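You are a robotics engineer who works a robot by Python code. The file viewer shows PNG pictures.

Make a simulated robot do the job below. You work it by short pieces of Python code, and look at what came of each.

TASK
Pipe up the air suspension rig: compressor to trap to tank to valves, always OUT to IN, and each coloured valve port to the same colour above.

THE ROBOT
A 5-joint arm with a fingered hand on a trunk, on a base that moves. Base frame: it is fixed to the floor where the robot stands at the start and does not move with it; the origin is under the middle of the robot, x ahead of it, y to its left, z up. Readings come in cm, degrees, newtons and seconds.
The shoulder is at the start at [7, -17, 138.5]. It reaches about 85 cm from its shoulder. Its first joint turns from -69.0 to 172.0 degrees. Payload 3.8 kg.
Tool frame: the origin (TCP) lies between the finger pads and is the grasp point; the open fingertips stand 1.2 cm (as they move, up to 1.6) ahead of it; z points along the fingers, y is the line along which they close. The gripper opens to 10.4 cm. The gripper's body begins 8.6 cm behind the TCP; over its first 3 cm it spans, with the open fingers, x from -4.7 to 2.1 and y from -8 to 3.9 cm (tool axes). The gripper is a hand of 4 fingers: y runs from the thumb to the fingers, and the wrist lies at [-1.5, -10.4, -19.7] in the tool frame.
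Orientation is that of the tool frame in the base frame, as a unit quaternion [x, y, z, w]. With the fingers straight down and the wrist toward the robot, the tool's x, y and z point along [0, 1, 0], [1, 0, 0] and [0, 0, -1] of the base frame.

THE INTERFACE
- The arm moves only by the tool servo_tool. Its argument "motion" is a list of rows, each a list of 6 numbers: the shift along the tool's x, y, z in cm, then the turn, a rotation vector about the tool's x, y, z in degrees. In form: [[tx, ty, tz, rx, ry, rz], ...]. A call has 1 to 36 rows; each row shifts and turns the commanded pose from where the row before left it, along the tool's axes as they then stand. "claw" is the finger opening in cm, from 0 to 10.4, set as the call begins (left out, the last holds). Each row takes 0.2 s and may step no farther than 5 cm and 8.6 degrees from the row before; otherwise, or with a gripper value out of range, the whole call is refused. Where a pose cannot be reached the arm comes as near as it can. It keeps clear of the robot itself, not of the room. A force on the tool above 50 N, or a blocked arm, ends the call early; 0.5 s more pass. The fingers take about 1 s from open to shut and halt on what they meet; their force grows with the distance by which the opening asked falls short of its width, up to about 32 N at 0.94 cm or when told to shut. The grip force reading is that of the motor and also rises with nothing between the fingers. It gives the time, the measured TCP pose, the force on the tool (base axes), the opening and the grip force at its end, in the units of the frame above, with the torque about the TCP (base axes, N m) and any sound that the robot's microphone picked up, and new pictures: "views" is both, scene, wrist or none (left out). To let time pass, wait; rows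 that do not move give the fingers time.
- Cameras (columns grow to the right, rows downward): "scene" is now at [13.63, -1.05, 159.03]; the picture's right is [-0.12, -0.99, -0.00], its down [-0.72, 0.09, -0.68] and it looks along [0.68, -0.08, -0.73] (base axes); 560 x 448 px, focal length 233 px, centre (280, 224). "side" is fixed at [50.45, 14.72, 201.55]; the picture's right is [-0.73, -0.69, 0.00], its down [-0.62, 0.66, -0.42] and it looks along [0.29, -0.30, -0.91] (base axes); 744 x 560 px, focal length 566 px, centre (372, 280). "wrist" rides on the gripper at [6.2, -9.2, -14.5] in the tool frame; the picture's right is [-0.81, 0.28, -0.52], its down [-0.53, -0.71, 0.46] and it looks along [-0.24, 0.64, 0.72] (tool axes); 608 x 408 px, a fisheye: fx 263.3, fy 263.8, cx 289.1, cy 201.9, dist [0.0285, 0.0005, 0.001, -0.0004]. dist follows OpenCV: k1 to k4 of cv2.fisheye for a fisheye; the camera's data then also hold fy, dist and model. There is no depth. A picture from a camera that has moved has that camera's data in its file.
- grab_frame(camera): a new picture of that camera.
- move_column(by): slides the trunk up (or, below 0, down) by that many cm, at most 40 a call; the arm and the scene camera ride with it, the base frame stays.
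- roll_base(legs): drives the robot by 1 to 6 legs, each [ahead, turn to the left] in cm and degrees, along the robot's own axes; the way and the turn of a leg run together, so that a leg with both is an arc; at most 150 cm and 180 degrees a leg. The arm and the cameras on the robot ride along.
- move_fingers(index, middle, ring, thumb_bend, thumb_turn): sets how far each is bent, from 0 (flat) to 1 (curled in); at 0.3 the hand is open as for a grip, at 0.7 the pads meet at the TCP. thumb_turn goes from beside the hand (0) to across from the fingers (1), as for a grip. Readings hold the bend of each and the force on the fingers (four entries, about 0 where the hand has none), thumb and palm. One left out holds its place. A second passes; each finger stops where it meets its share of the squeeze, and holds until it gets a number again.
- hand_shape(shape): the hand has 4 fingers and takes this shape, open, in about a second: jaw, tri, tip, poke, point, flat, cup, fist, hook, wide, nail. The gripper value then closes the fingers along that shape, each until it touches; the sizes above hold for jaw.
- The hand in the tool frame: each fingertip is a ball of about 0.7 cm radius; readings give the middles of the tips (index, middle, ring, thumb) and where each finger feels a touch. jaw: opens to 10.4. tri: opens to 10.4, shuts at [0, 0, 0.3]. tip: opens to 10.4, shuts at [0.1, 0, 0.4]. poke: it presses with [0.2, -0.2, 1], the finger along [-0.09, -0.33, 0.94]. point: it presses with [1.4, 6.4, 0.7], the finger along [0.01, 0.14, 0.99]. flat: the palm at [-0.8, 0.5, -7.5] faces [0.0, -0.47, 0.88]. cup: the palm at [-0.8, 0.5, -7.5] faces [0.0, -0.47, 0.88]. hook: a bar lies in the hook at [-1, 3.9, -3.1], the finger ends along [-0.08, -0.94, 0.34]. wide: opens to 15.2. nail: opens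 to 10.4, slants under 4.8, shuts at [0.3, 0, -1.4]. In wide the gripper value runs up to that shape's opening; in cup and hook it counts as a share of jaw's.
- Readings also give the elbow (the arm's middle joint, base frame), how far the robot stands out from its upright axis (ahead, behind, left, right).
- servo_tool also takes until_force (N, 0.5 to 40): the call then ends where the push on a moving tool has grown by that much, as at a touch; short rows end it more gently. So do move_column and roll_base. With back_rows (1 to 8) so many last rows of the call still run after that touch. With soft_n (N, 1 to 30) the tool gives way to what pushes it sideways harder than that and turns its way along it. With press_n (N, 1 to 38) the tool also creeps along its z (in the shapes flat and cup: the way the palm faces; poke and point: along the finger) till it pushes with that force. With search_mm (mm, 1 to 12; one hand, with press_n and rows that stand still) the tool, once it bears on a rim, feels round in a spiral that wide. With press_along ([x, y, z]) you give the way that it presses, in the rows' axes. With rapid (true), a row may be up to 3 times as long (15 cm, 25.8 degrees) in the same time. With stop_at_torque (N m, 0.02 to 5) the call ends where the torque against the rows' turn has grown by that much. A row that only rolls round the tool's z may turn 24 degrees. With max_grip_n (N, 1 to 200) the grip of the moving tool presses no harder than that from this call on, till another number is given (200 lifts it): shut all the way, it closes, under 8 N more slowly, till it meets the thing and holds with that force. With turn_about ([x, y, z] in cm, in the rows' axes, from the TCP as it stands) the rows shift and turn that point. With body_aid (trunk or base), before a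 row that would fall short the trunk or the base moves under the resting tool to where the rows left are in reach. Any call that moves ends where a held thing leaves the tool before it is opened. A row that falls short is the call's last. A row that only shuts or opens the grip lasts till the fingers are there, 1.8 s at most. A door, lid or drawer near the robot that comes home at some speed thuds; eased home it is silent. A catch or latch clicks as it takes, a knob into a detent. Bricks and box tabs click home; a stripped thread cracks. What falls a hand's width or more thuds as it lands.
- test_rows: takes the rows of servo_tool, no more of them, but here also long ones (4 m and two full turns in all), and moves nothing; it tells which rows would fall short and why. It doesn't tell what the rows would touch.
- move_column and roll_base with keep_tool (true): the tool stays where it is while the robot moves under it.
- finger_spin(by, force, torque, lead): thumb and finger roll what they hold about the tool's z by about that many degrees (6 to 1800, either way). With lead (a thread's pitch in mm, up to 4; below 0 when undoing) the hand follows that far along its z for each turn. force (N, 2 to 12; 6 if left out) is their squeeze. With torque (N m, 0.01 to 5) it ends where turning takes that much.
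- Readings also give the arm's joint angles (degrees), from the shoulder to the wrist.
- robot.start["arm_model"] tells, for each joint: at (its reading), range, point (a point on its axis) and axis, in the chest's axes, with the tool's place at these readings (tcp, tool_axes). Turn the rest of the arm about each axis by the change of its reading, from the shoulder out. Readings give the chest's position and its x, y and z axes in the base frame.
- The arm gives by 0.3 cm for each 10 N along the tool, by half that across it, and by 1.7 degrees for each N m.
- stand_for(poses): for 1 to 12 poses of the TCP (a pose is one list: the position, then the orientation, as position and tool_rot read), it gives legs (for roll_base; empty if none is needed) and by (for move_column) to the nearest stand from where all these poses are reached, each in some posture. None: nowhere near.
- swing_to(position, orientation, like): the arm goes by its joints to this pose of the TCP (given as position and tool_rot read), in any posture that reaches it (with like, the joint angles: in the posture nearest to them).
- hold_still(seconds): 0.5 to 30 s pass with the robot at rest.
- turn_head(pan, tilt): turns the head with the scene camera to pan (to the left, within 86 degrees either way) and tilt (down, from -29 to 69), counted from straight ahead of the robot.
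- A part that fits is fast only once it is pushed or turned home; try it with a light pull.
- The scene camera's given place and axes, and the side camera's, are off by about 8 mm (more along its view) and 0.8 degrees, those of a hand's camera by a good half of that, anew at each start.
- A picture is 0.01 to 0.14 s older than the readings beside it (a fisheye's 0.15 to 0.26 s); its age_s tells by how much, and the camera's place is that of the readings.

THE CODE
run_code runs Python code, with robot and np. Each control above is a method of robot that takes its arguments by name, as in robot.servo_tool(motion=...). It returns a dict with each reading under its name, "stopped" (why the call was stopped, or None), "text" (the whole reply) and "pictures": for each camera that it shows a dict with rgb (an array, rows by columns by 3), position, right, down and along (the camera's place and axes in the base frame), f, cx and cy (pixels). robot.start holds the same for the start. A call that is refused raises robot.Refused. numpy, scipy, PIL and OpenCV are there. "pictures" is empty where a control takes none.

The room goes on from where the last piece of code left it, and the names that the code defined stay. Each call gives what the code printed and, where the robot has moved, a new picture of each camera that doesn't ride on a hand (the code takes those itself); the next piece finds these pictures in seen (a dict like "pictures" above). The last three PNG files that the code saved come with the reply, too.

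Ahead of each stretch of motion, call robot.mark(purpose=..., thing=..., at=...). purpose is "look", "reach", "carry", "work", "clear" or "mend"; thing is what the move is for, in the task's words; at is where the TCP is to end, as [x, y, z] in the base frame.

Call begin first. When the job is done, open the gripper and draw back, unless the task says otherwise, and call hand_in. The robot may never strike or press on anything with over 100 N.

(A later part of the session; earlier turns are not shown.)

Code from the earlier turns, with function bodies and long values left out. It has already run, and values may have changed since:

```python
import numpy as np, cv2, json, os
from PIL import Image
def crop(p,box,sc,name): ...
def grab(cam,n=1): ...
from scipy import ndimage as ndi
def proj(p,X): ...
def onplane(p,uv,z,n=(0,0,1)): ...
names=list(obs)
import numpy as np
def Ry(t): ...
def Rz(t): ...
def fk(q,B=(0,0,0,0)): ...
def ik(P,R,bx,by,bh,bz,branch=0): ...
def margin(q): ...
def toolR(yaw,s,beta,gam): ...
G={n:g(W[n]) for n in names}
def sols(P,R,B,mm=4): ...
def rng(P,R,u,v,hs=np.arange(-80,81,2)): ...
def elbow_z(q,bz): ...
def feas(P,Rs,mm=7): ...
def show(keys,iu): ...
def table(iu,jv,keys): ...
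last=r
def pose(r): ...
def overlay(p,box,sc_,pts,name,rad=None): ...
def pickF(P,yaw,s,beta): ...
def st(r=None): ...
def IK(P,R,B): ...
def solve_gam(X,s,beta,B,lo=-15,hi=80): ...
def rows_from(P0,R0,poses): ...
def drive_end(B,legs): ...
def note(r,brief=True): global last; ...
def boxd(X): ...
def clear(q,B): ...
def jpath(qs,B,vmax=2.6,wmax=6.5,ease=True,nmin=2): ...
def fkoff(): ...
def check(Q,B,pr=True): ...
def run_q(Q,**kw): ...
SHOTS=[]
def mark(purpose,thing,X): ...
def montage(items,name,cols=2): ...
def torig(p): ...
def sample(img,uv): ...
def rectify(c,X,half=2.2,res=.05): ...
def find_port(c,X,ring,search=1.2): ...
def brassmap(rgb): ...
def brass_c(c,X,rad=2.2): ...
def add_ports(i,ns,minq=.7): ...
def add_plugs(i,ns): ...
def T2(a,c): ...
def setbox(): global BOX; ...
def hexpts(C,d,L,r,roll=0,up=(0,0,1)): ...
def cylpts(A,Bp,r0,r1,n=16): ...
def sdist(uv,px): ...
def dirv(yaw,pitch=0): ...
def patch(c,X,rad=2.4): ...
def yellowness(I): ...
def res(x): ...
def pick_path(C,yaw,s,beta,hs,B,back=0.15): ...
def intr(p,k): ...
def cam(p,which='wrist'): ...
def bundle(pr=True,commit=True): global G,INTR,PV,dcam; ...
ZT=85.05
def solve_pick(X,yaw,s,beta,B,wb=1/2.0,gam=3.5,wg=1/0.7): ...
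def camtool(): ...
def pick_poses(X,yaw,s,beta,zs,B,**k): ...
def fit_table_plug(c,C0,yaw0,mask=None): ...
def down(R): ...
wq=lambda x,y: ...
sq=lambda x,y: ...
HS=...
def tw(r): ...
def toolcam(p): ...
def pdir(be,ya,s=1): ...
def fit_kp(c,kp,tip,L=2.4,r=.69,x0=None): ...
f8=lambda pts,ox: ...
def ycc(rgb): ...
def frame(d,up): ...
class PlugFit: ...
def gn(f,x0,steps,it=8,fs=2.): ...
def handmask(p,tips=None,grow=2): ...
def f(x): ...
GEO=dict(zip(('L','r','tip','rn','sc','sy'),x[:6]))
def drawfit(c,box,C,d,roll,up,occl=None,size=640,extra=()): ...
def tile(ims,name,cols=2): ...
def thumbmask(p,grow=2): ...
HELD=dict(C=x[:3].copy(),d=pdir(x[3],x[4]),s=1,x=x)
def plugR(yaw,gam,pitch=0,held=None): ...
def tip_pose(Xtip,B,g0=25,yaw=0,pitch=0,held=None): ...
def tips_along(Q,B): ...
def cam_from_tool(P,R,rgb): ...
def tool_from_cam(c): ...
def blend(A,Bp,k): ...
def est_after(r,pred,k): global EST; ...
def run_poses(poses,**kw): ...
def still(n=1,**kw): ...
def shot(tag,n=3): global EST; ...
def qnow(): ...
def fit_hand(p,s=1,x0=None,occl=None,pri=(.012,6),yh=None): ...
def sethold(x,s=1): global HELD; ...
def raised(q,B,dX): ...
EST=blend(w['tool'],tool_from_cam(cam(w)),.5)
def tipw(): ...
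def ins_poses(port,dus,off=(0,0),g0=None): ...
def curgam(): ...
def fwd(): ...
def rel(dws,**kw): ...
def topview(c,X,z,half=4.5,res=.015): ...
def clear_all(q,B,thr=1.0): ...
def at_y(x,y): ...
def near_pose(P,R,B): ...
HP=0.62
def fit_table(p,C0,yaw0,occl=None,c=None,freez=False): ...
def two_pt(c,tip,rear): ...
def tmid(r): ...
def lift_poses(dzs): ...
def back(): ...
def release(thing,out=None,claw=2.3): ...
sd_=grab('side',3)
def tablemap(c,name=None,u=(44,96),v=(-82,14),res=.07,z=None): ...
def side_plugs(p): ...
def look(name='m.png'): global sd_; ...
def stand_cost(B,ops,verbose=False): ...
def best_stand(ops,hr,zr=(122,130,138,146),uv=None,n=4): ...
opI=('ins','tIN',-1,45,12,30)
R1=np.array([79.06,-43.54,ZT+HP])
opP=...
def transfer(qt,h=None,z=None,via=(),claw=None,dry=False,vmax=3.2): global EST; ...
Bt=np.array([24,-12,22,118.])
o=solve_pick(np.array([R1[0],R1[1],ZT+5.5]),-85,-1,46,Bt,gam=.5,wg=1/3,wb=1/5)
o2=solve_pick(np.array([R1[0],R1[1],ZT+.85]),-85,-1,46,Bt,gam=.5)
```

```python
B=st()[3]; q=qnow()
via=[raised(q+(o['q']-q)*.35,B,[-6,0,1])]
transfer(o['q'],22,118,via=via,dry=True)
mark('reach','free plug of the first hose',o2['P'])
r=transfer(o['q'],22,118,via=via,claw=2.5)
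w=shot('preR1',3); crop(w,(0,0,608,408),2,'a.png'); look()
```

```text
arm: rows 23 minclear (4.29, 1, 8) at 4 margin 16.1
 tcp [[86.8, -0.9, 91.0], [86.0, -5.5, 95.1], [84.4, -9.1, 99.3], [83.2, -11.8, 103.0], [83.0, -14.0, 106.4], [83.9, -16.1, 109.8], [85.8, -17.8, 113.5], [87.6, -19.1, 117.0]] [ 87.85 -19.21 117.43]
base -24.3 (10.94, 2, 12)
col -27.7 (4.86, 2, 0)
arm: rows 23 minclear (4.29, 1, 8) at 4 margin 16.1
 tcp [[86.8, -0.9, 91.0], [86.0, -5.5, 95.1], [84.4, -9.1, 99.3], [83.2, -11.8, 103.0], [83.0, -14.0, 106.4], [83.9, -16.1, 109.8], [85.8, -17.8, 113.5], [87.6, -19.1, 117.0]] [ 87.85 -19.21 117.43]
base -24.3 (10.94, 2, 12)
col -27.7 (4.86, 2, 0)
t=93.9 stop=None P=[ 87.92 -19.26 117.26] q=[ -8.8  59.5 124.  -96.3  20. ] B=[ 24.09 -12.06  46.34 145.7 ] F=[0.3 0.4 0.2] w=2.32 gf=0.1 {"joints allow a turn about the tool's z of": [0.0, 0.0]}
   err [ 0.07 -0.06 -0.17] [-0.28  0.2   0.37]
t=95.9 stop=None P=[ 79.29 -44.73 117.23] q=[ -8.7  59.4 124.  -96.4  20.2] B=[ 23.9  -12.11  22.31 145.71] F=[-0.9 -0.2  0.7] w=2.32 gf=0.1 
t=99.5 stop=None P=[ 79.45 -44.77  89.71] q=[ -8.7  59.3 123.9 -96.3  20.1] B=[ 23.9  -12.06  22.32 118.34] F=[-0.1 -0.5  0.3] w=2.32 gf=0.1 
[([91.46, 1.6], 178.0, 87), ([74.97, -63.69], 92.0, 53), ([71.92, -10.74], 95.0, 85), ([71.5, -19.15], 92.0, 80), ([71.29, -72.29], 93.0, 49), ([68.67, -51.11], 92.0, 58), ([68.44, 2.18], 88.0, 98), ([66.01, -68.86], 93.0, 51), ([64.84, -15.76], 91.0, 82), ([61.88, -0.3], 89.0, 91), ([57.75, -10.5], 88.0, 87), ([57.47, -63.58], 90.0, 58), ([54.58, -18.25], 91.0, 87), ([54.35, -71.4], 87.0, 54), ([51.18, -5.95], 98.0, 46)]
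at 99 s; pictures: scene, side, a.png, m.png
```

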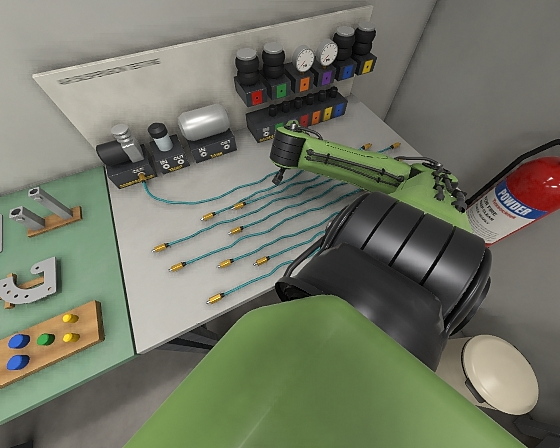

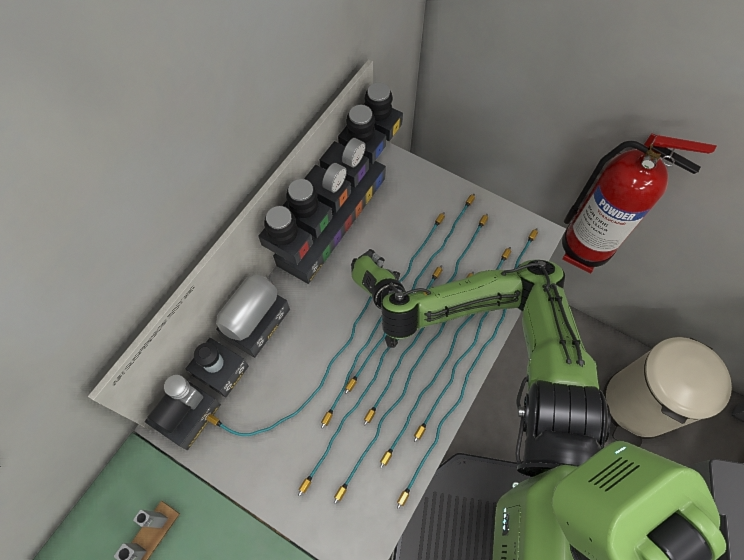

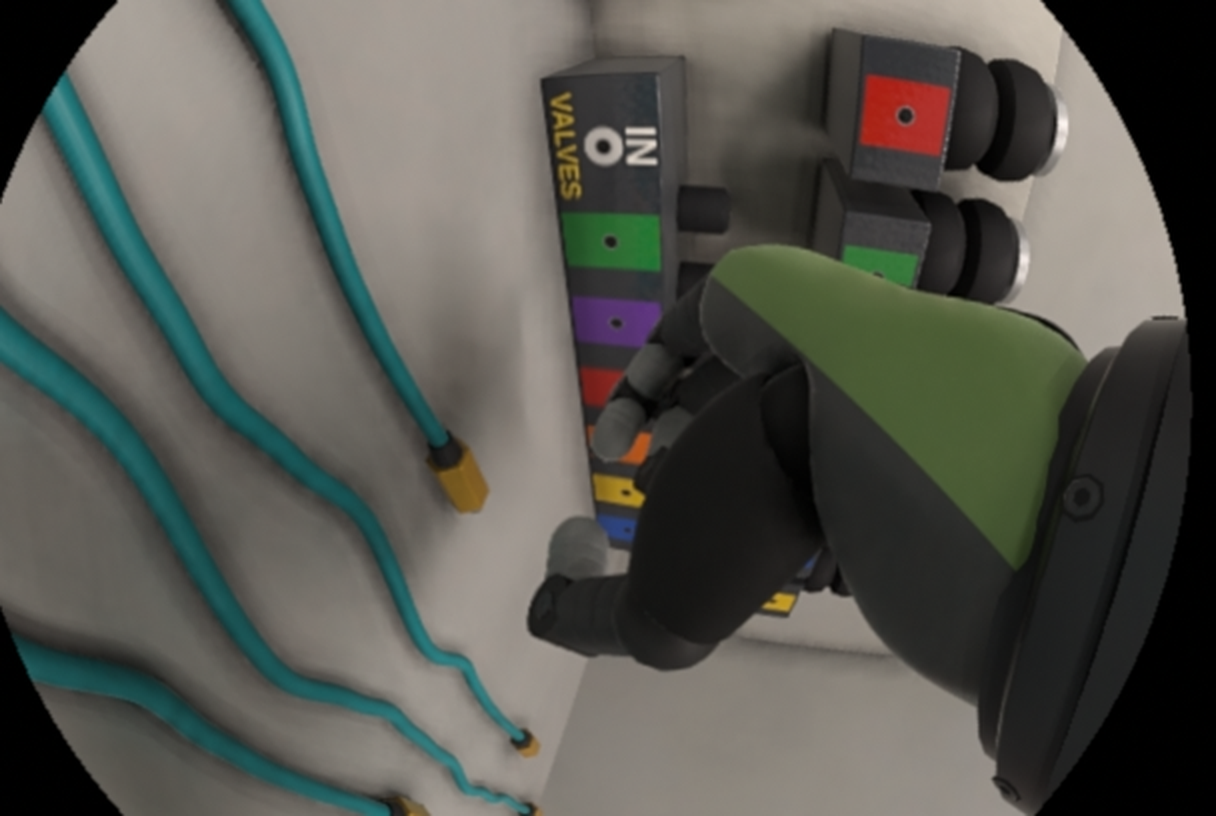

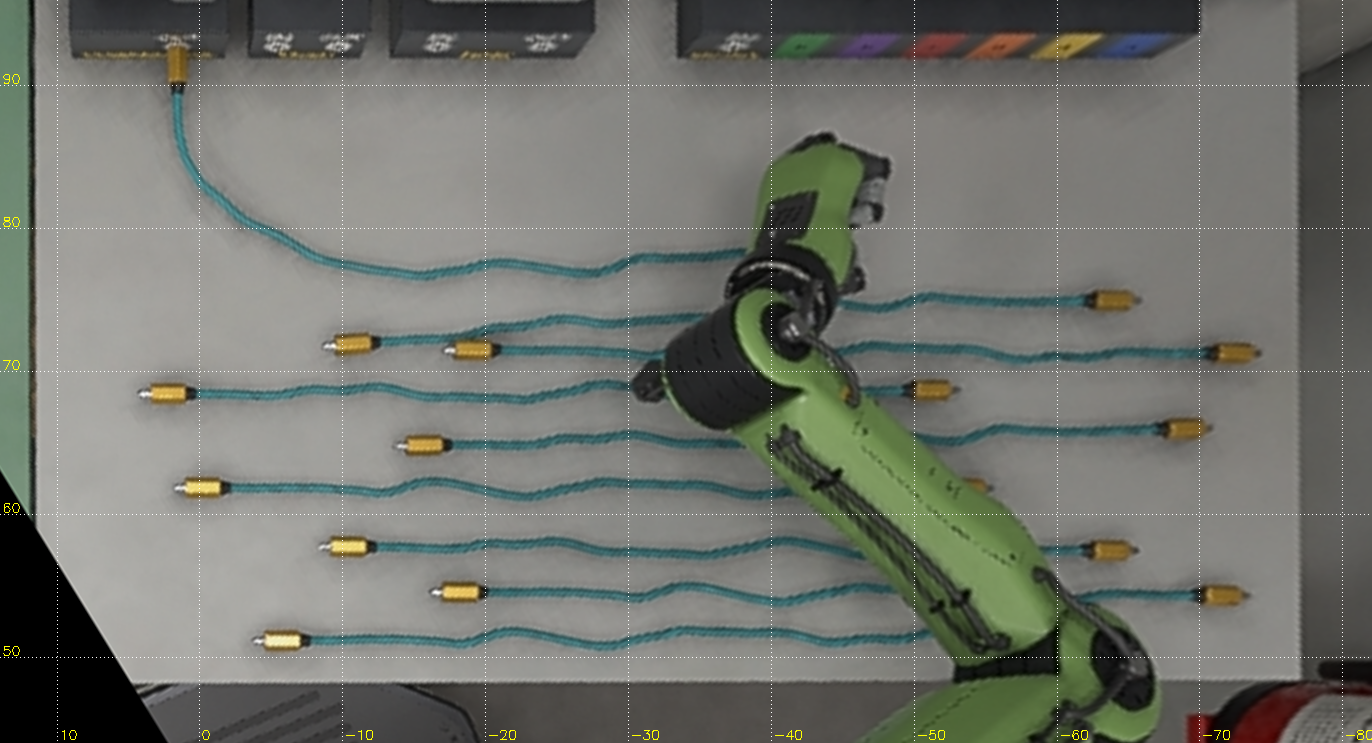

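```python
import inspect
print({k:G[k].round(2).tolist() for k in G if k[0] in 'ctkvlu'})
look()
Image.fromarray(SHOTS[-1]['rgb']).resize((1216,816),Image.LANCZOS).save('w.png')
sc=grab('scene',2); Image.fromarray(sc['rgb']).resize((1120,896),Image.LANCZOS).save('s.png')
print(len(SHOTS)); print(st())
```

```text
{'cOUT': [92.06, 1.63, 87.54], 'tIN': [92.07, -5.24, 87.55], 'tOUT': [92.08, -9.44, 87.56], 'kIN': [92.07, -16.24, 87.55], 'kOUT': [92.08, -23.39, 87.55], 'vIN': [92.09, -36.71, 87.55], 'lG': [92.08, -41.19, 87.55], 'lP': [92.09, -45.78, 87.55], 'lR': [92.09, -50.35, 87.55], 'lO': [92.09, -54.87, 87.55], 'lY': [92.09, -59.48, 87.55], 'lB': [92.1, -64.02, 87.55], 'uR': [92.08, -34.57, 99.87], 'uG': [92.09, -41.9, 99.88], 'uO': [92.09, -49.19, 99.88], 'uP': [92.09, -56.56, 99.88], 'uB': [92.1, -63.84, 99.88], 'uY': [92.1, -71.17, 99.88]}
[([91.45, 1.61], 179.0, 86), ([74.96, -63.71], 93.0, 52), ([71.92, -10.74], 95.0, 85), ([71.5, -19.15], 92.0, 80), ([71.29, -72.29], 93.0, 49), ([68.67, -51.11], 92.0, 58), ([68.44, 2.19], 89.0, 99), ([66.01, -68.86], 93.0, 51), ([64.84, -15.76], 91.0, 82), ([61.88, -0.28], 90.0, 93), ([57.75, -10.5], 88.0, 87), ([57.47, -63.58], 89.0, 56), ([54.59, -18.24], 90.0, 88), ([54.35, -71.4], 87.0, 54), ([51.18, -5.95], 98.0, 46)]
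37
(array([ 79.45, -44.77,  89.71]), array([[-0.06,  1.  ,  0.06],
       [ 0.64,  0.08, -0.76],
       [-0.76, -0.  , -0.65]]), array([ -8.7,  59.3, 123.9, -96.3,  20.1]), array([ 23.9 , -12.06,  22.32, 118.34]))
at 99 s; pictures: m.png, w.png, s.png
```

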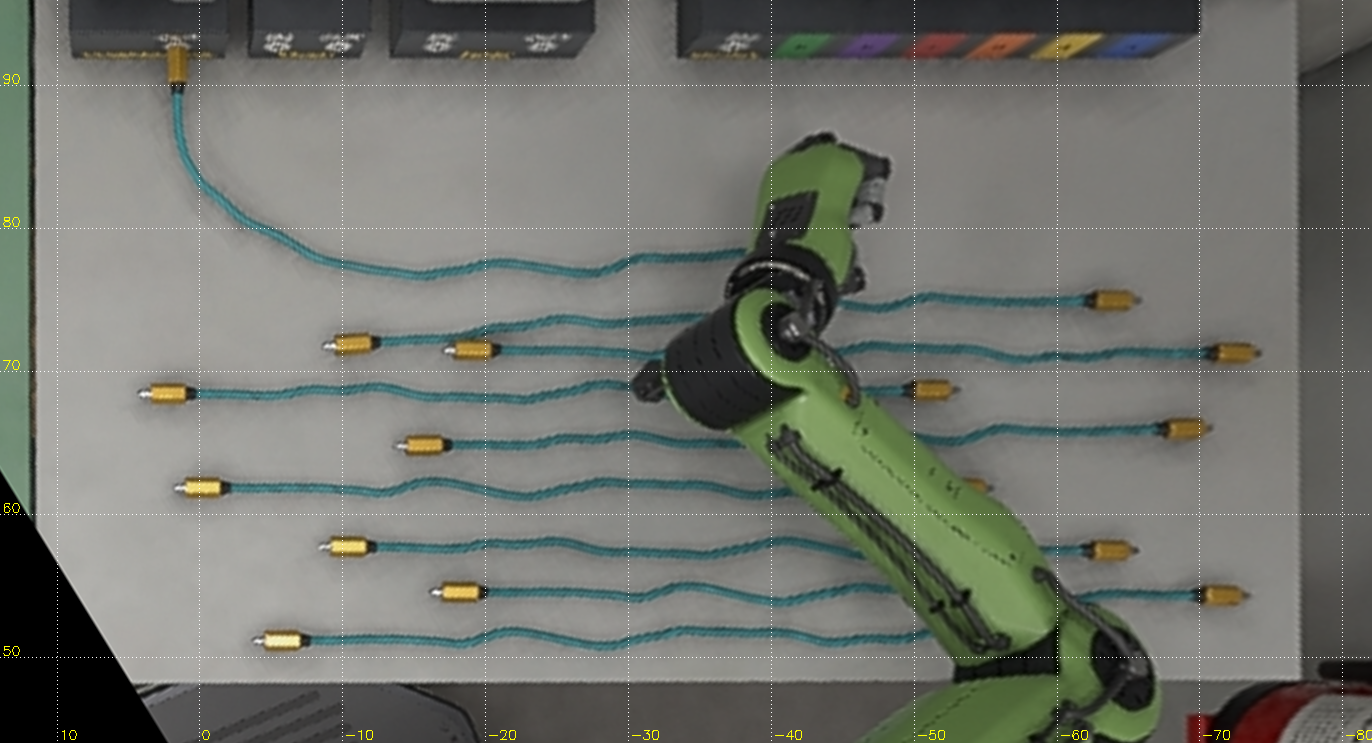

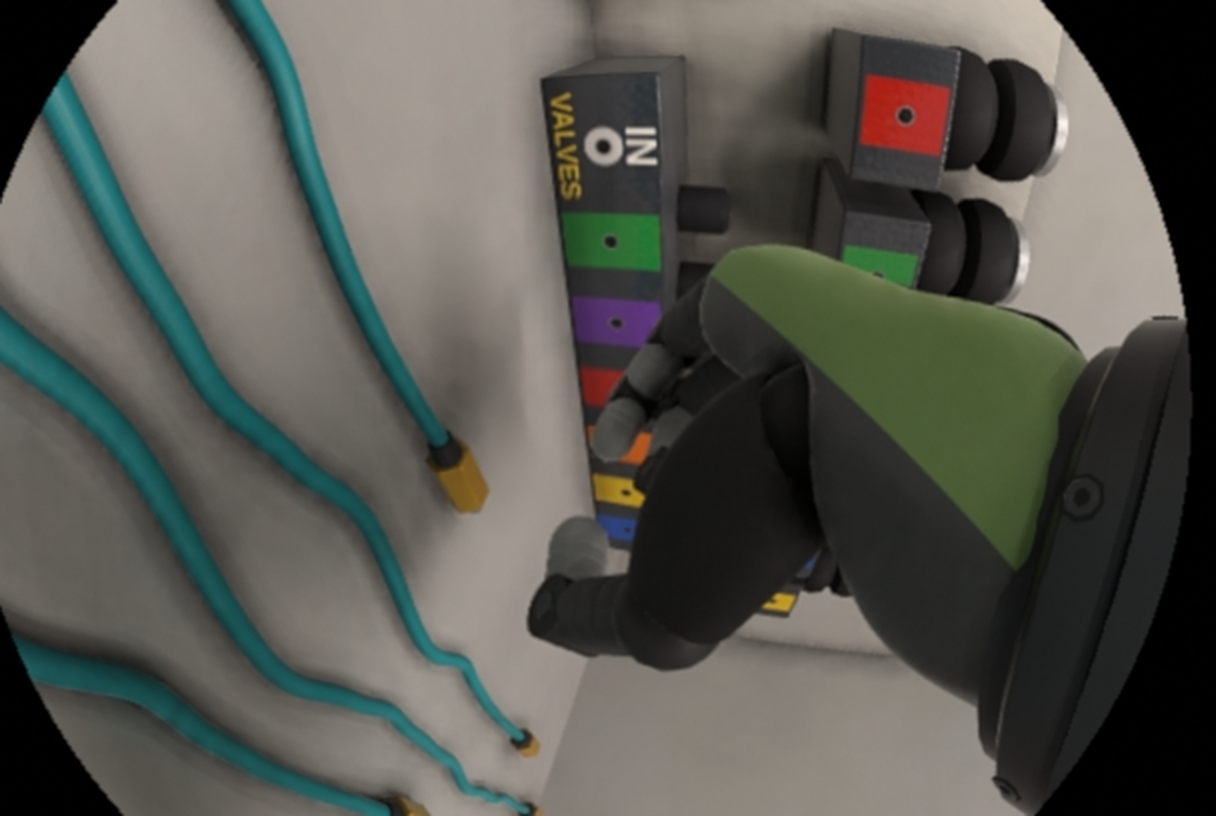

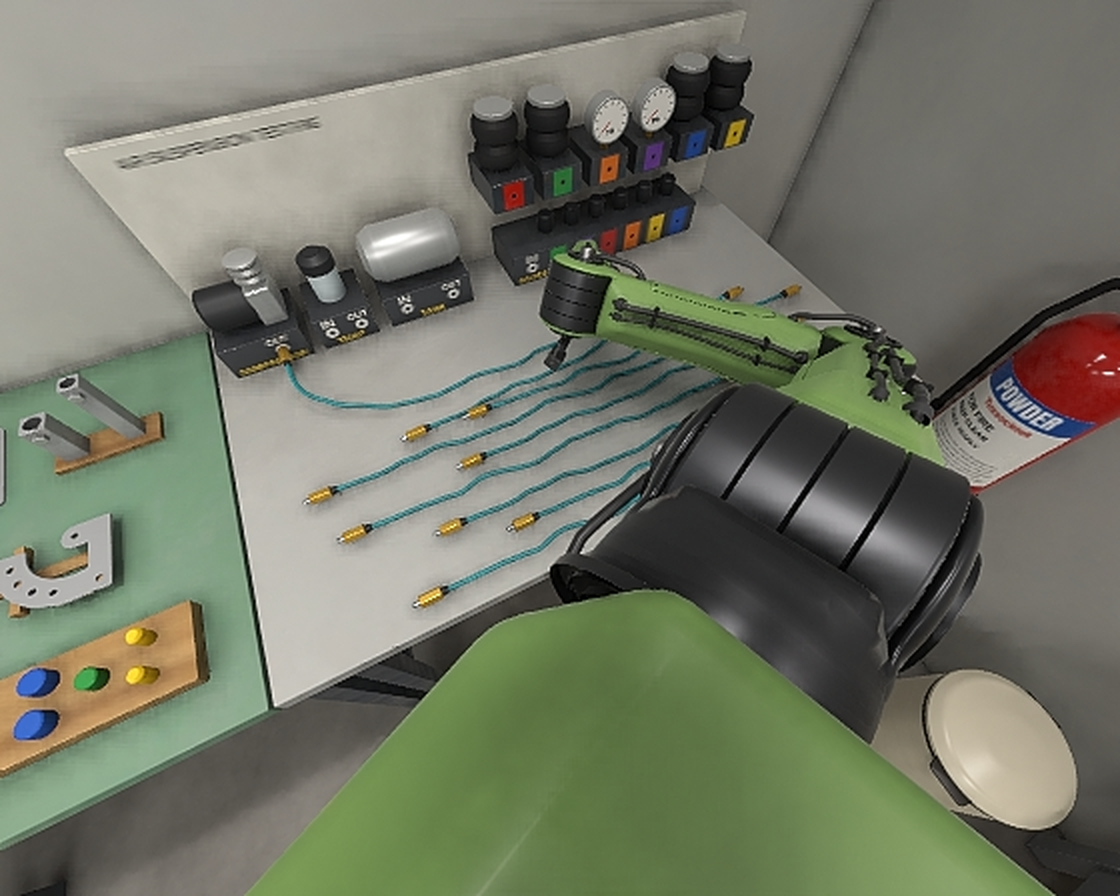

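```python
i=len(SHOTS)-1
add_ports(i,['vIN','lG','lP','lY','lB','uR'])
bundle(); CT=camtool()
print({k:G[k].round(2).tolist() for k in G if k[0] in 'ctkvlu'})
p=SHOTS[-1]
C,yw,img=fit_table(p,[R1[0],R1[1],ZT+HP],-85,c=cam(p))
print(R1, tool_from_cam(cam(p))[0],EST[0],st()[0])
Image.fromarray(img).save('f.png')
print(last['bend'],last['fingertips'])
```

```text
36 vIN [301.9  73.2] 0.84 [ 0.   -0.21  0.19]
36 lG [305.4 121. ] 0.98 [ 0.   -0.3   0.17]
36 lP [308.2 161.7] 0.98 [ 0.   -0.24  0.17]
36 lY [312.9 246.5] 0.94 [ 0.   -0.06  0.14]
36 lB [312.6 264.9] 0.32 [ 0.    0.06 -0.04]
36 uR [452.7  58. ] 0.99 [ 0.   -0.21  0.18]
cost 41.8 {'side': array([-0.18, -0.49,  0.18,  0.09,  0.13, -0.2 ]), 'scene': array([-0.14,  0.1 , -0.35,  0.19,  0.53,  0.42]), 'wrist': array([-0.02,  0.13,  1.55,  0.35, -0.08, -0.54])} intr [ 0.2  -0.4  -1.21  0.02 -0.  ] sd wrist [0.06 0.06 0.08 0.17 0.16 0.07] sd cOUT [0.07 0.06 0.05]
{'side': 0.19, 'scene': 0.14, 0: 0.16, 1: 0.2, 2: 0.16, 3: 0.17, 18: 0.4, 5: 0.07, 8: 0.08, 11: 0.06, 13: 0.06, 17: 0.07, 36: 0.1, ('tip', 2): 0.34} L1 [ 79.29 -11.2   85.69] cOUT [92.08  1.65 87.59] uY [ 92.19 -71.34  99.97]
pv {0: array([-0.02, -0.09,  0.07]), 1: array([ 0.01,  0.16, -0.08]), 2: array([-0.04,  0.03, -0.09]), 3: array([-0.03, -0.09,  0.05]), 18: array([0.05, 0.03, 0.05]), 5: array([-0.02, -0.05, -0.09]), 8: array([0.05, 0.02, 0.11]), 11: array([-0.03, -0.06, -0.04]), 13: array([ 0.01, -0.01, -0.01]), 17: array([ 0.01, -0.01, -0.02]), 36: array([-0.  ,  0.09, -0.1 ])}
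{'cOUT': [92.08, 1.65, 87.59], 'tIN': [92.1, -5.23, 87.6], 'tOUT': [92.11, -9.44, 87.61], 'kIN': [92.11, -16.26, 87.61], 'kOUT': [92.12, -23.43, 87.61], 'vIN': [92.16, -36.78, 87.61], 'lG': [92.14, -41.34, 87.6], 'lP': [92.16, -45.9, 87.6], 'lR': [92.16, -50.46, 87.6], 'lO': [92.17, -55.0, 87.6], 'lY': [92.18, -59.56, 87.6], 'lB': [92.18, -64.18, 87.6], 'uR': [92.13, -34.62, 99.97], 'uG': [92.15, -41.96, 99.98], 'uO': [92.16, -49.28, 99.97], 'uP': [92.17, -56.67, 99.97], 'uB': [92.18, -63.97, 99.97], 'uY': [92.19, -71.34, 99.97]}
table plug [ 79.27 -43.91  85.67] yaw -83.5  cost/n 0.22
[ 79.06 -43.54  85.67] [ 79.54 -44.6   89.79] [ 79.47 -44.73  89.74] [ 79.45 -44.77  89.71]
[0.71, 0.93, 0.95, 0.5, 1.0] [[0.27, 2.04, -1.3], [-0.89, -0.42, -4.66], [-2.45, -0.62, -5.47], [0.23, -1.95, -1.48]]
at 99 s; pictures: f.png
```

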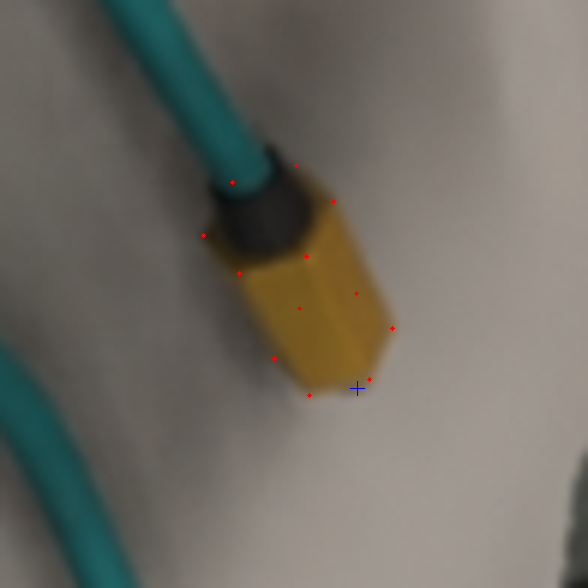

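```python
R1=np.array([79.17,-43.75,ZT+HP]); B=st()[3]
c=cam_from_tool(*EST,p['rgb'])
I=topview(c,R1,ZT+.3,half=7,res=.02)
o=solve_pick(np.array([R1[0]-.04,R1[1]+.45,ZT+.85]),-84,-1,46,B,gam=.5); print(o['x'],o['q'],o['P'])
for k,h in enumerate(HS[:11]):
    X=o['P']+o['R']@h[:3]; print(k,X,round(X[2]-h[3]-ZT,2))
    if X[2]-h[3]-ZT<1.5: cv2.circle(I,(int((R1[1]-X[1]+7)/.02),int((R1[0]-X[0]+7)/.02)),int(h[3]/.02),(255,255,0),1)
for t in last['fingertips']:
    X=o['P']+o['R']@t; print(X); cv2.circle(I,(int((R1[1]-X[1]+7)/.02),int((R1[0]-X[0]+7)/.02)),35,(255,0,0),1)
Image.fromarray(I).save('f.png')
```

```text
[ 0.52  0.04 -0.65] [-12.99  57.13 120.05 -87.64  23.75] [ 79.26 -44.5   84.99]
0 [ 81.23 -38.56  88.89] 2.79
1 [ 83.52 -41.08  87.12] 1.12
2 [ 82.08 -42.71  86.05] 0.2
3 [ 81.51 -40.01  90.38] 4.28
4 [ 81.78 -42.52  87.96] 1.96
5 [ 79.27 -42.63  87.8 ] 1.9
6 [ 81.26 -41.17  92.09] 5.99
7 [ 81.67 -43.63  89.63] 3.65
8 [ 79.19 -43.49  89.51] 3.61
9 [ 75.31 -43.27  86.46] 0.46
10 [ 75.26 -40.95  88.53] 2.18
[ 81.17 -43.16  85.69]
[ 78.57 -41.87  88.9 ]
[ 78.45 -42.41  90.58]
[ 77.19 -43.51  85.88]
at 99 s; pictures: f.png
```

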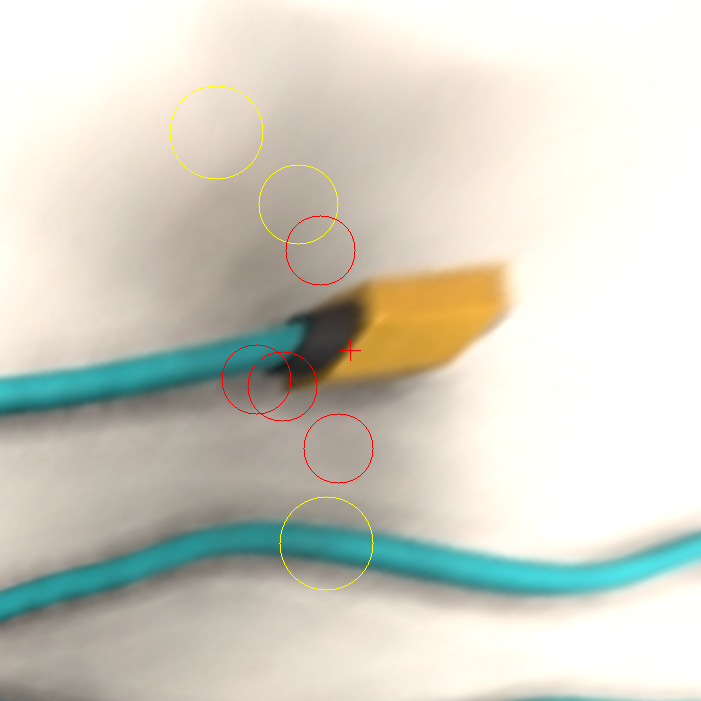

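```python
X=np.array([R1[0]-.04+.6,R1[1]+.45+.06,ZT+.85])
o=solve_pick(X+[0,0,.15],-84,-1,46,B,gam=.8); o1=solve_pick(X+[-.3,0,1.5],-84,-1,46,B,gam=.8)
Q=jpath([qnow(),o1['q'],o['q']],B,vmax=1.2); check(Q,B)
mark('reach','free plug of the first hose',o['P'])
r=run_q(Q,claw=2.4,until_force=4)
r=still(3,press_n=3,press_along=down(EST[1])); tw(r)
p=shot('R1down',2)
Image.fromarray(p['rgb']).crop((200,170,380,320)).resize((900,750),Image.LANCZOS).save('w.png')
```

```text
rows 6 minclear (0.33, 2, 0) at 5 margin 19.5
 tcp [[79.4, -44.7, 89.2], [79.4, -44.6, 88.3], [79.5, -44.5, 87.2], [79.6, -44.5, 86.1], [79.8, -44.4, 85.5], [79.9, -44.4, 85.1]] [ 79.85 -44.44  85.14]
t=102.3 stop=stopped in row 6: the force on the tool changed by as much as was asked; the commanded pose now lies on the row's line, as far along as the tool got P=[ 79.88 -44.34  85.01] q=[-11.3  56.1 119.2 -88.3  21.8] B=[ 23.88 -12.07  22.31 118.34] F=[-0.1 -0.8  2.8] w=2.35 gf=0.0 {'touch': [[0.67, 1.45, -0.57], None, None, None], "joints allow a turn about the tool's z of": [0.0, 0.0], 'stopped in row 6': "the force on the tool changed by as much as was asked; the commanded pose now lies on the row's line, as far along as the tool got"}
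   err [ 0.03  0.1  -0.13] [-0.2   0.15 -0.14]
t=103.2 stop=None P=[ 79.88 -44.32  84.98] q=[-11.4  56.2 119.2 -88.1  21.9] B=[ 23.86 -12.03  22.33 118.35] F=[0.7 0.4 2. ] w=2.46 gf=0.1 {'mean force': [0.36, 0.16, 1.31], 'touch': [[0.58, 1.63, -0.56], None, None, None], "joints allow a turn about the tool's z of": [0.0, 0.0]}
   touch w [array([ 81.41, -43.34,  84.93]), None, None, None] balls [array([ 81.81, -42.96,  85.73]), array([ 77.73, -43.27,  85.96])] ff [2.0, 0.0, 0.1, 0.0, 0.1, 0.0]
at 103 s; pictures: scene, side, w.png
```

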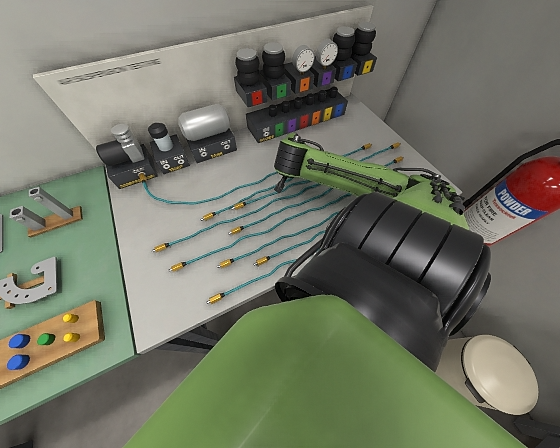

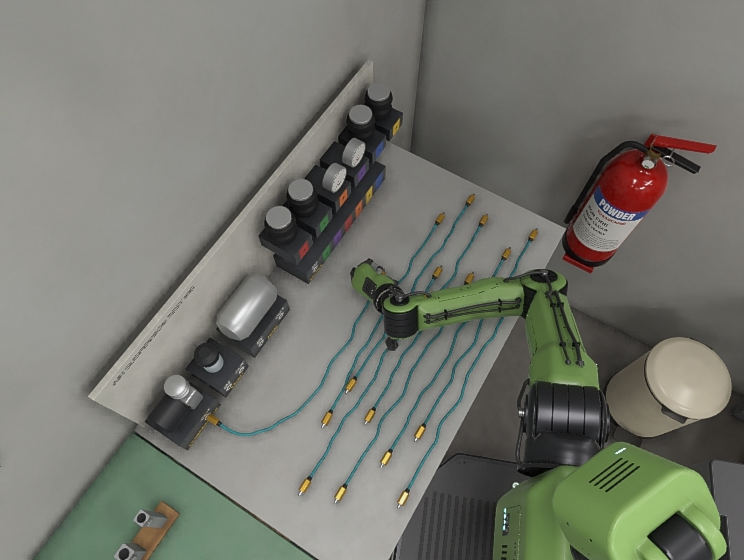

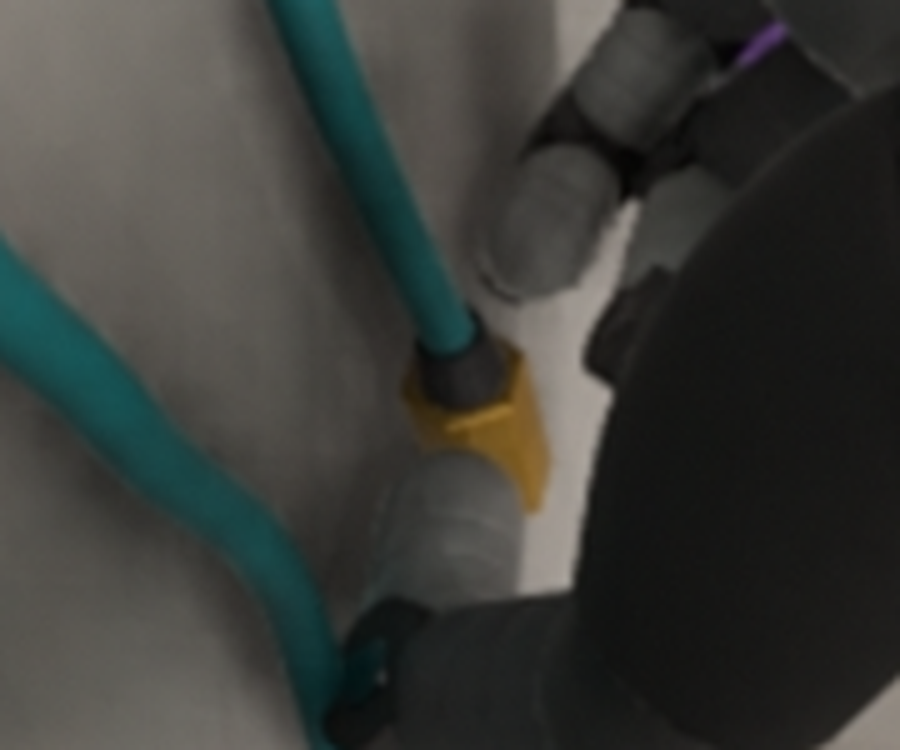

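```python
r=still(7,claw=0,max_grip_n=200,press_n=3,press_along=down(EST[1])); tw(r)
p=shot('R1grip',2)
print(r['bend'],r['fingertips'])
Image.fromarray(p['rgb']).crop((200,170,380,320)).resize((900,750),Image.LANCZOS).save('w.png')
```

```text
t=105.1 stop=None P=[ 79.72 -44.37  85.12] q=[-11.4  56.3 119.3 -88.2  22.1] B=[ 23.93 -11.93  22.31 118.19] F=[ 0.3 -0.5  4.3] w=0.84 gf=32.3 {'mean force': [0.62, 0.13, 4.27], 'touch': [[0.22, 0.67, -0.63], None, None, [0.03, -0.67, -0.98]], "joints allow a turn about the tool's z of": [0.0, 0.0]}
   touch w [array([ 80.32, -43.69,  85.39]), None, None, array([ 78.98, -43.72,  85.79])] balls [array([ 80.76, -43.05,  85.85]), array([ 78.39, -43.27,  86.06])] ff [32.6, 0.0, 0.0, 0.1, 27.7, 0.0]
[0.74, 0.99, 1.0, 0.5, 1.0] [[0.3, 1.17, -1.38], [-0.92, -0.43, -5.55], [-2.43, -0.58, -6.43], [0.2, -1.22, -1.53]]
at 105 s; pictures: scene, side, w.png
```

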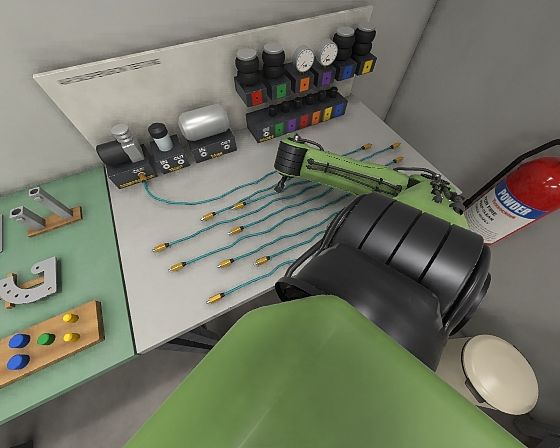

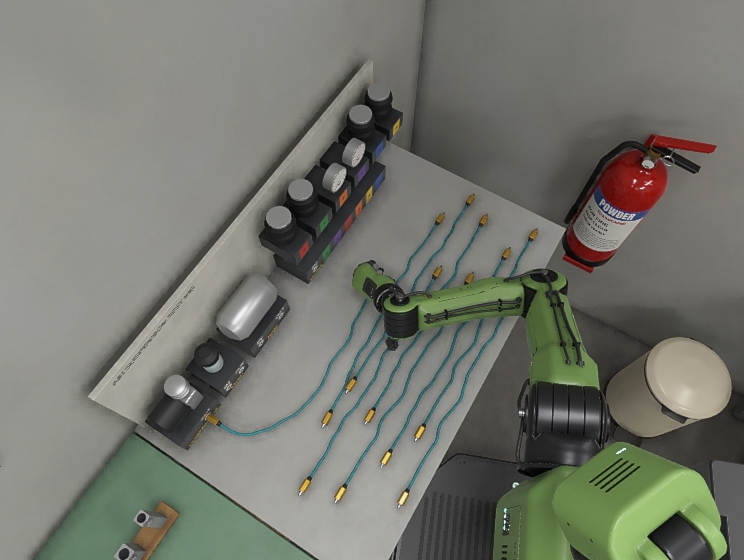

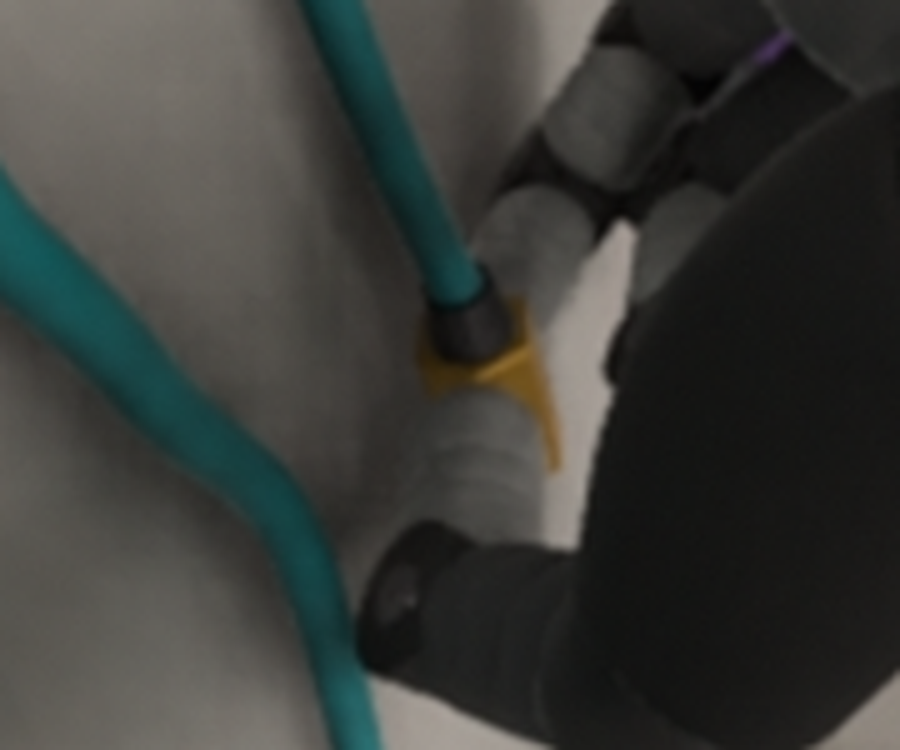

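```python
x,img0=fit_hand(p,-1,[-.2,0,-.7,46,0,25],yh=0.0); x0g=x
mark('carry','free plug of the first hose',G['tIN']+[-1.5,0,0])
r=run_poses(lift_poses([.3,.7,1.2,1.8,2.2])); tw(r)
p=shot('R1lift',2)
x,img=fit_hand(p,-1,x0g,yh=0.0)
Image.fromarray(np.hstack([cv2.resize(img0,(500,500)),cv2.resize(img,(500,500))])).save('f.png')
Image.fromarray(p['rgb']).crop((200,170,380,320)).resize((900,750),Image.LANCZOS).save('w.png')
```

```text
R1grip C [ 0.02 -0.02 -0.85] beta,yaw,roll [42.1 -5.8 18.2] tip [-1.59 -0.24  0.61] cost/n 0.48 thumb (np.float64(295.0), np.float64(261.0))
t=106.4 stop=None P=[ 79.72 -44.55  87.21] q=[-10.2  57.9 121.4 -91.6  21.6] B=[ 23.98 -12.09  22.32 118.09] F=[0.2 0.3 0.1] w=0.72 gf=13.8 {'touch': [[0.08, 0.63, -0.98], None, None, [0.03, -0.71, -1.25]], "joints allow a turn about the tool's z of": [0.0, 0.0]}
   err [-0.04 -0.19 -0.18] [-0.12  0.21  0.13]
   touch w [array([ 80.27, -43.72,  87.81]), None, None, array([ 78.93, -43.69,  88.04])] balls [array([ 80.67, -43.27,  87.92]), array([ 78.31, -43.47,  88.05])] ff [12.6, 0.1, 0.0, 0.0, 12.5, 0.0]
R1lift C [-0.04  0.02 -0.63] beta,yaw,roll [43.8 -5.2 22.5] tip [-1.61 -0.18  0.88] cost/n 0.95 thumb (np.float64(294.0), np.float64(262.0))
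at 106 s; pictures: scene, side, f.png, w.png
```

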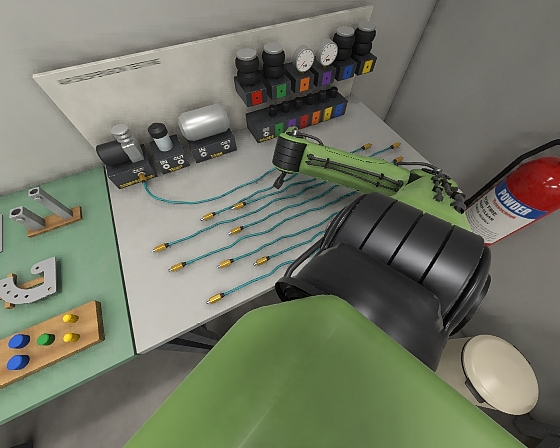

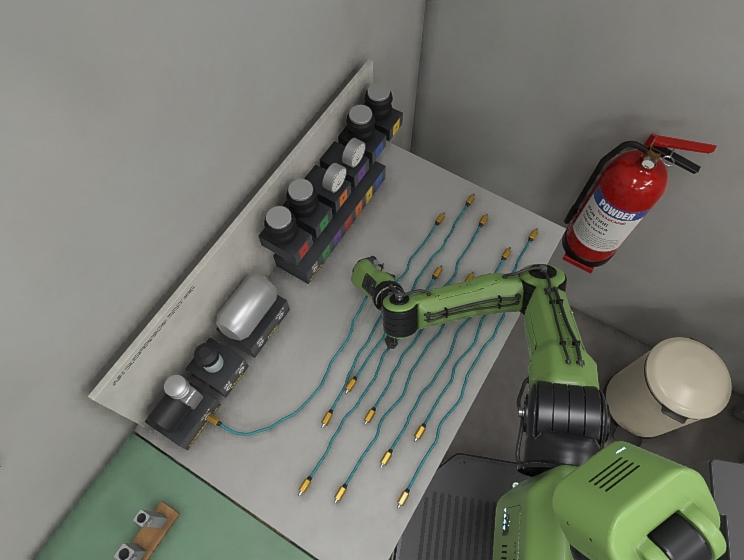

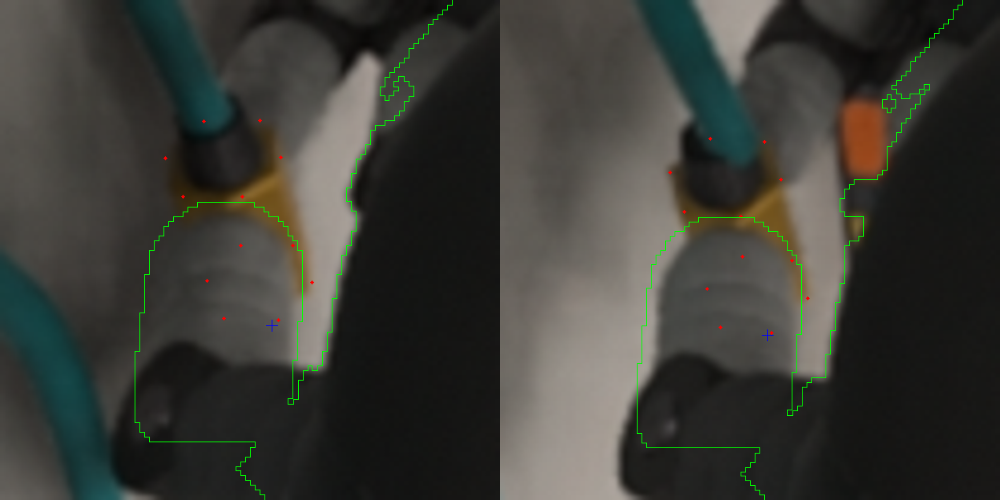

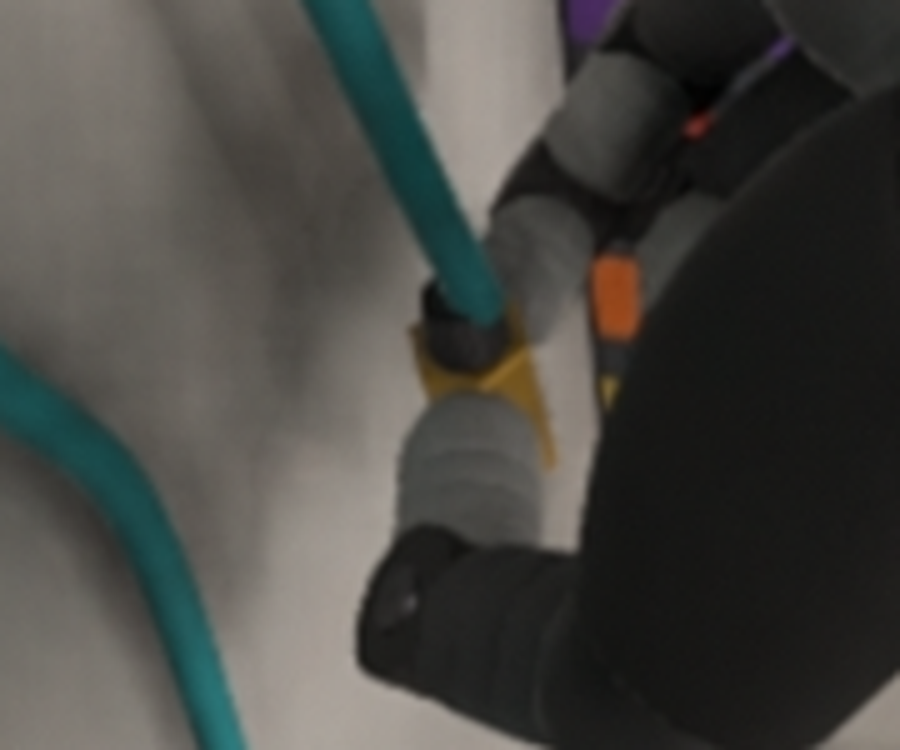

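```python
def at_plane(x,r,bias=.03):
    t=r['touch']; a,c=np.array(t[0]),np.array(t[3]); M=(a+c)/2; n=(a-c)/np.linalg.norm(a-c)
    x=np.array(x); d=x[:3]-CT['position']; d/=np.linalg.norm(d); x[:3]-=d*((x[:3]-M)@n-bias)/(d@n); return x
p=shot('R1lift2',3)
x,img=fit_hand(p,-1,x,yh=-0.03); xh=at_plane(x,last); print(xh); sethold(xh,-1); print(tipw(),EST[1]@HELD['d'])
Image.fromarray(img).save('f.png')
B=st()[3]
for X,yw,pt in [((83,-35,91.5),-62,10),((86.5,-20,92.5),-28,12),((89.3,-8.5,89.8),-6,5),(G['tIN']+[-1.2,0,0],0,0),(G['tIN']+[1,0,0],0,0)]:
    o=tip_pose(np.array(X,float),B,15,yw,pt); print(X,o and (round(o['gam'],1),o['q'].round(0),clear_all(o['q'],B,1.),(o['R']@HELD['d'])))
```

```text
R1lift2 C [-0.04  0.02 -0.63] beta,yaw,roll [43.8 -5.2 22.5] tip [-1.61 -0.18  0.88] cost/n 0.86 thumb (np.float64(294.0), np.float64(262.0))
[ 0.03 -0.08 -0.78 43.82 -5.23 22.53]
[ 79.73 -46.04  88.  ] [ 0.01 -1.    0.06]
(83, -35, 91.5) None
(86.5, -20, 92.5) (18.5, array([ 16.,  15., 124., -92., -66.]), [], array([ 0.86, -0.46,  0.21]))
(89.3, -8.5, 89.8) (28.4, array([ 27.,   0., 108., -95., -91.]), [], array([ 0.99, -0.1 ,  0.09]))
[90.9  -5.23 87.6 ] (32.2, array([ 32.,  -2.,  96., -95., -97.]), [(1, 0, 0.68), (2, 0, 0.65)], array([1., 0., 0.]))
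[93.1  -5.23 87.6 ] (33.4, array([ 35.,  -1.,  90., -93., -97.]), [(1, 0, 0.58), (2, 0, 0.6), (7, 3, 0.38), (8, 5, 0.69), (9, 5, 0.95)], array([1., 0., 0.]))
at 106 s; pictures: f.png
```

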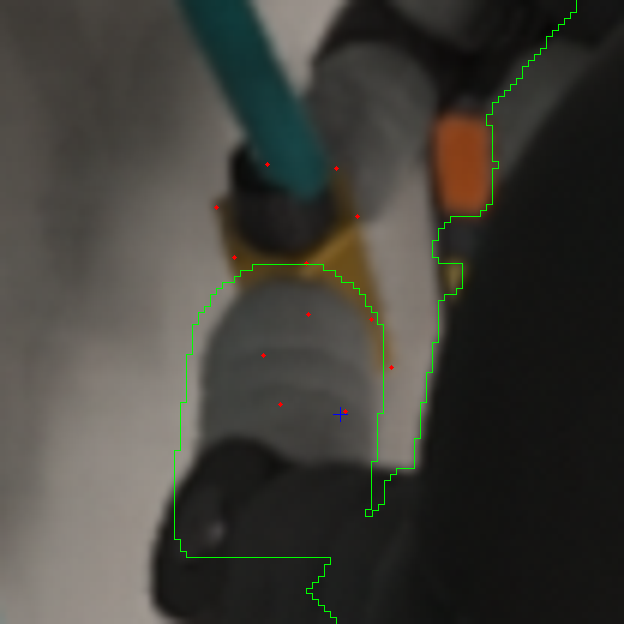

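```python
def show(Q,B,step=2):
    for q in list(Q[::step])+[Q[-1]]:
        P,R=fk(q,B)[:2]; d=R@HELD['d']; y=R[:,1]
        print((P+R@(HELD['C']+HELD['d']*GEO['tip'])).round(1),'yaw',round(np.degrees(np.arctan2(d[1],d[0]))),'pitch',round(np.degrees(np.arcsin(d[2]))),'gam',round(np.degrees(np.arcsin(-y[2]))),q.round(0),clear(q,B))
def test(Q,B):
    rows=rows_from(EST[0],EST[1],[fk(q,B)[:2] for q in Q]); print(robot.test_rows(motion=rows)['text'][:400])
v0=raised(qnow(),B,np.array([1.2,4,2.2]))
v1=tip_pose(np.array((86.5,-20,92.5)),B,15,-34,10)['q']
v2=tip_pose(np.array((89.3,-8.3,89.6)),B,15,-7,4)['q']
v3=tip_pose(G['tIN']+[-1.4,0,0],B,30)['q']
Q=jpath([qnow(),v1,v2,v3],B,vmax=2.2,wmax=5.5); show(Q,B); test(Q,B); print(len(Q))
```

```text
[ 79.9 -45.2  87.8] yaw -88 pitch 3 gam 1 [ -9.  56. 122. -92.  19.] (2.36, 2, 0)
[ 80.8 -41.4  87.7] yaw -80 pitch 3 gam 3 [ -5.  50. 124. -90.   8.] (2.15, 2, 0)
[ 81.8 -37.3  88.2] yaw -71 pitch 3 gam 4 [ -2.  44. 126. -89.  -4.] (1.58, 19, 0)
[ 83.  -33.2  89.2] yaw -62 pitch 4 gam 5 [  2.  38. 127. -88. -16.] (-0.7, 19, 0)
[ 84.1 -29.1  90.4] yaw -53 pitch 6 gam 5 [  6.  31. 128. -87. -28.] (-2.56, 19, 0)
[ 85.3 -25.   91.7] yaw -45 pitch 8 gam 7 [ 10.  24. 127. -87. -41.] (-3.94, 19, 0)
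[ 86.3 -20.7  92.5] yaw -36 pitch 10 gam 11 [ 15.  17. 125. -88. -56.] (-4.67, 19, 0)
[ 87.2 -16.4  92.2] yaw -26 pitch 10 gam 17 [ 19.  10. 121. -91. -69.] (-4.64, 19, 0)
[ 88.1 -12.3  91.3] yaw -16 pitch 8 gam 23 [ 23.   4. 116. -94. -80.] (-3.96, 19, 0)
[89.3 -8.4 89.7] yaw -7 pitch 4 gam 28 [ 27.   0. 107. -95. -90.] (-2.76, 19, 0)
[90.5 -5.8 88. ] yaw -1 pitch 1 gam 31 [ 31.  -2.  99. -95. -96.] (-1.52, 19, 0)
[90.7 -5.2 87.6] yaw 0 pitch 0 gam 32 [ 32.  -2.  97. -95. -97.] (-1.24, 19, 0)
every row is in reach
fingertips at the last pose, as now bent (base frame): [[86.9, 13.9, 87.2], [84.5, 14.3, 91.5], [85.0, 15.2, 93.0], [87.4, 12.0, 88.6]]
22
at 106 s; pictures: scene, side
```

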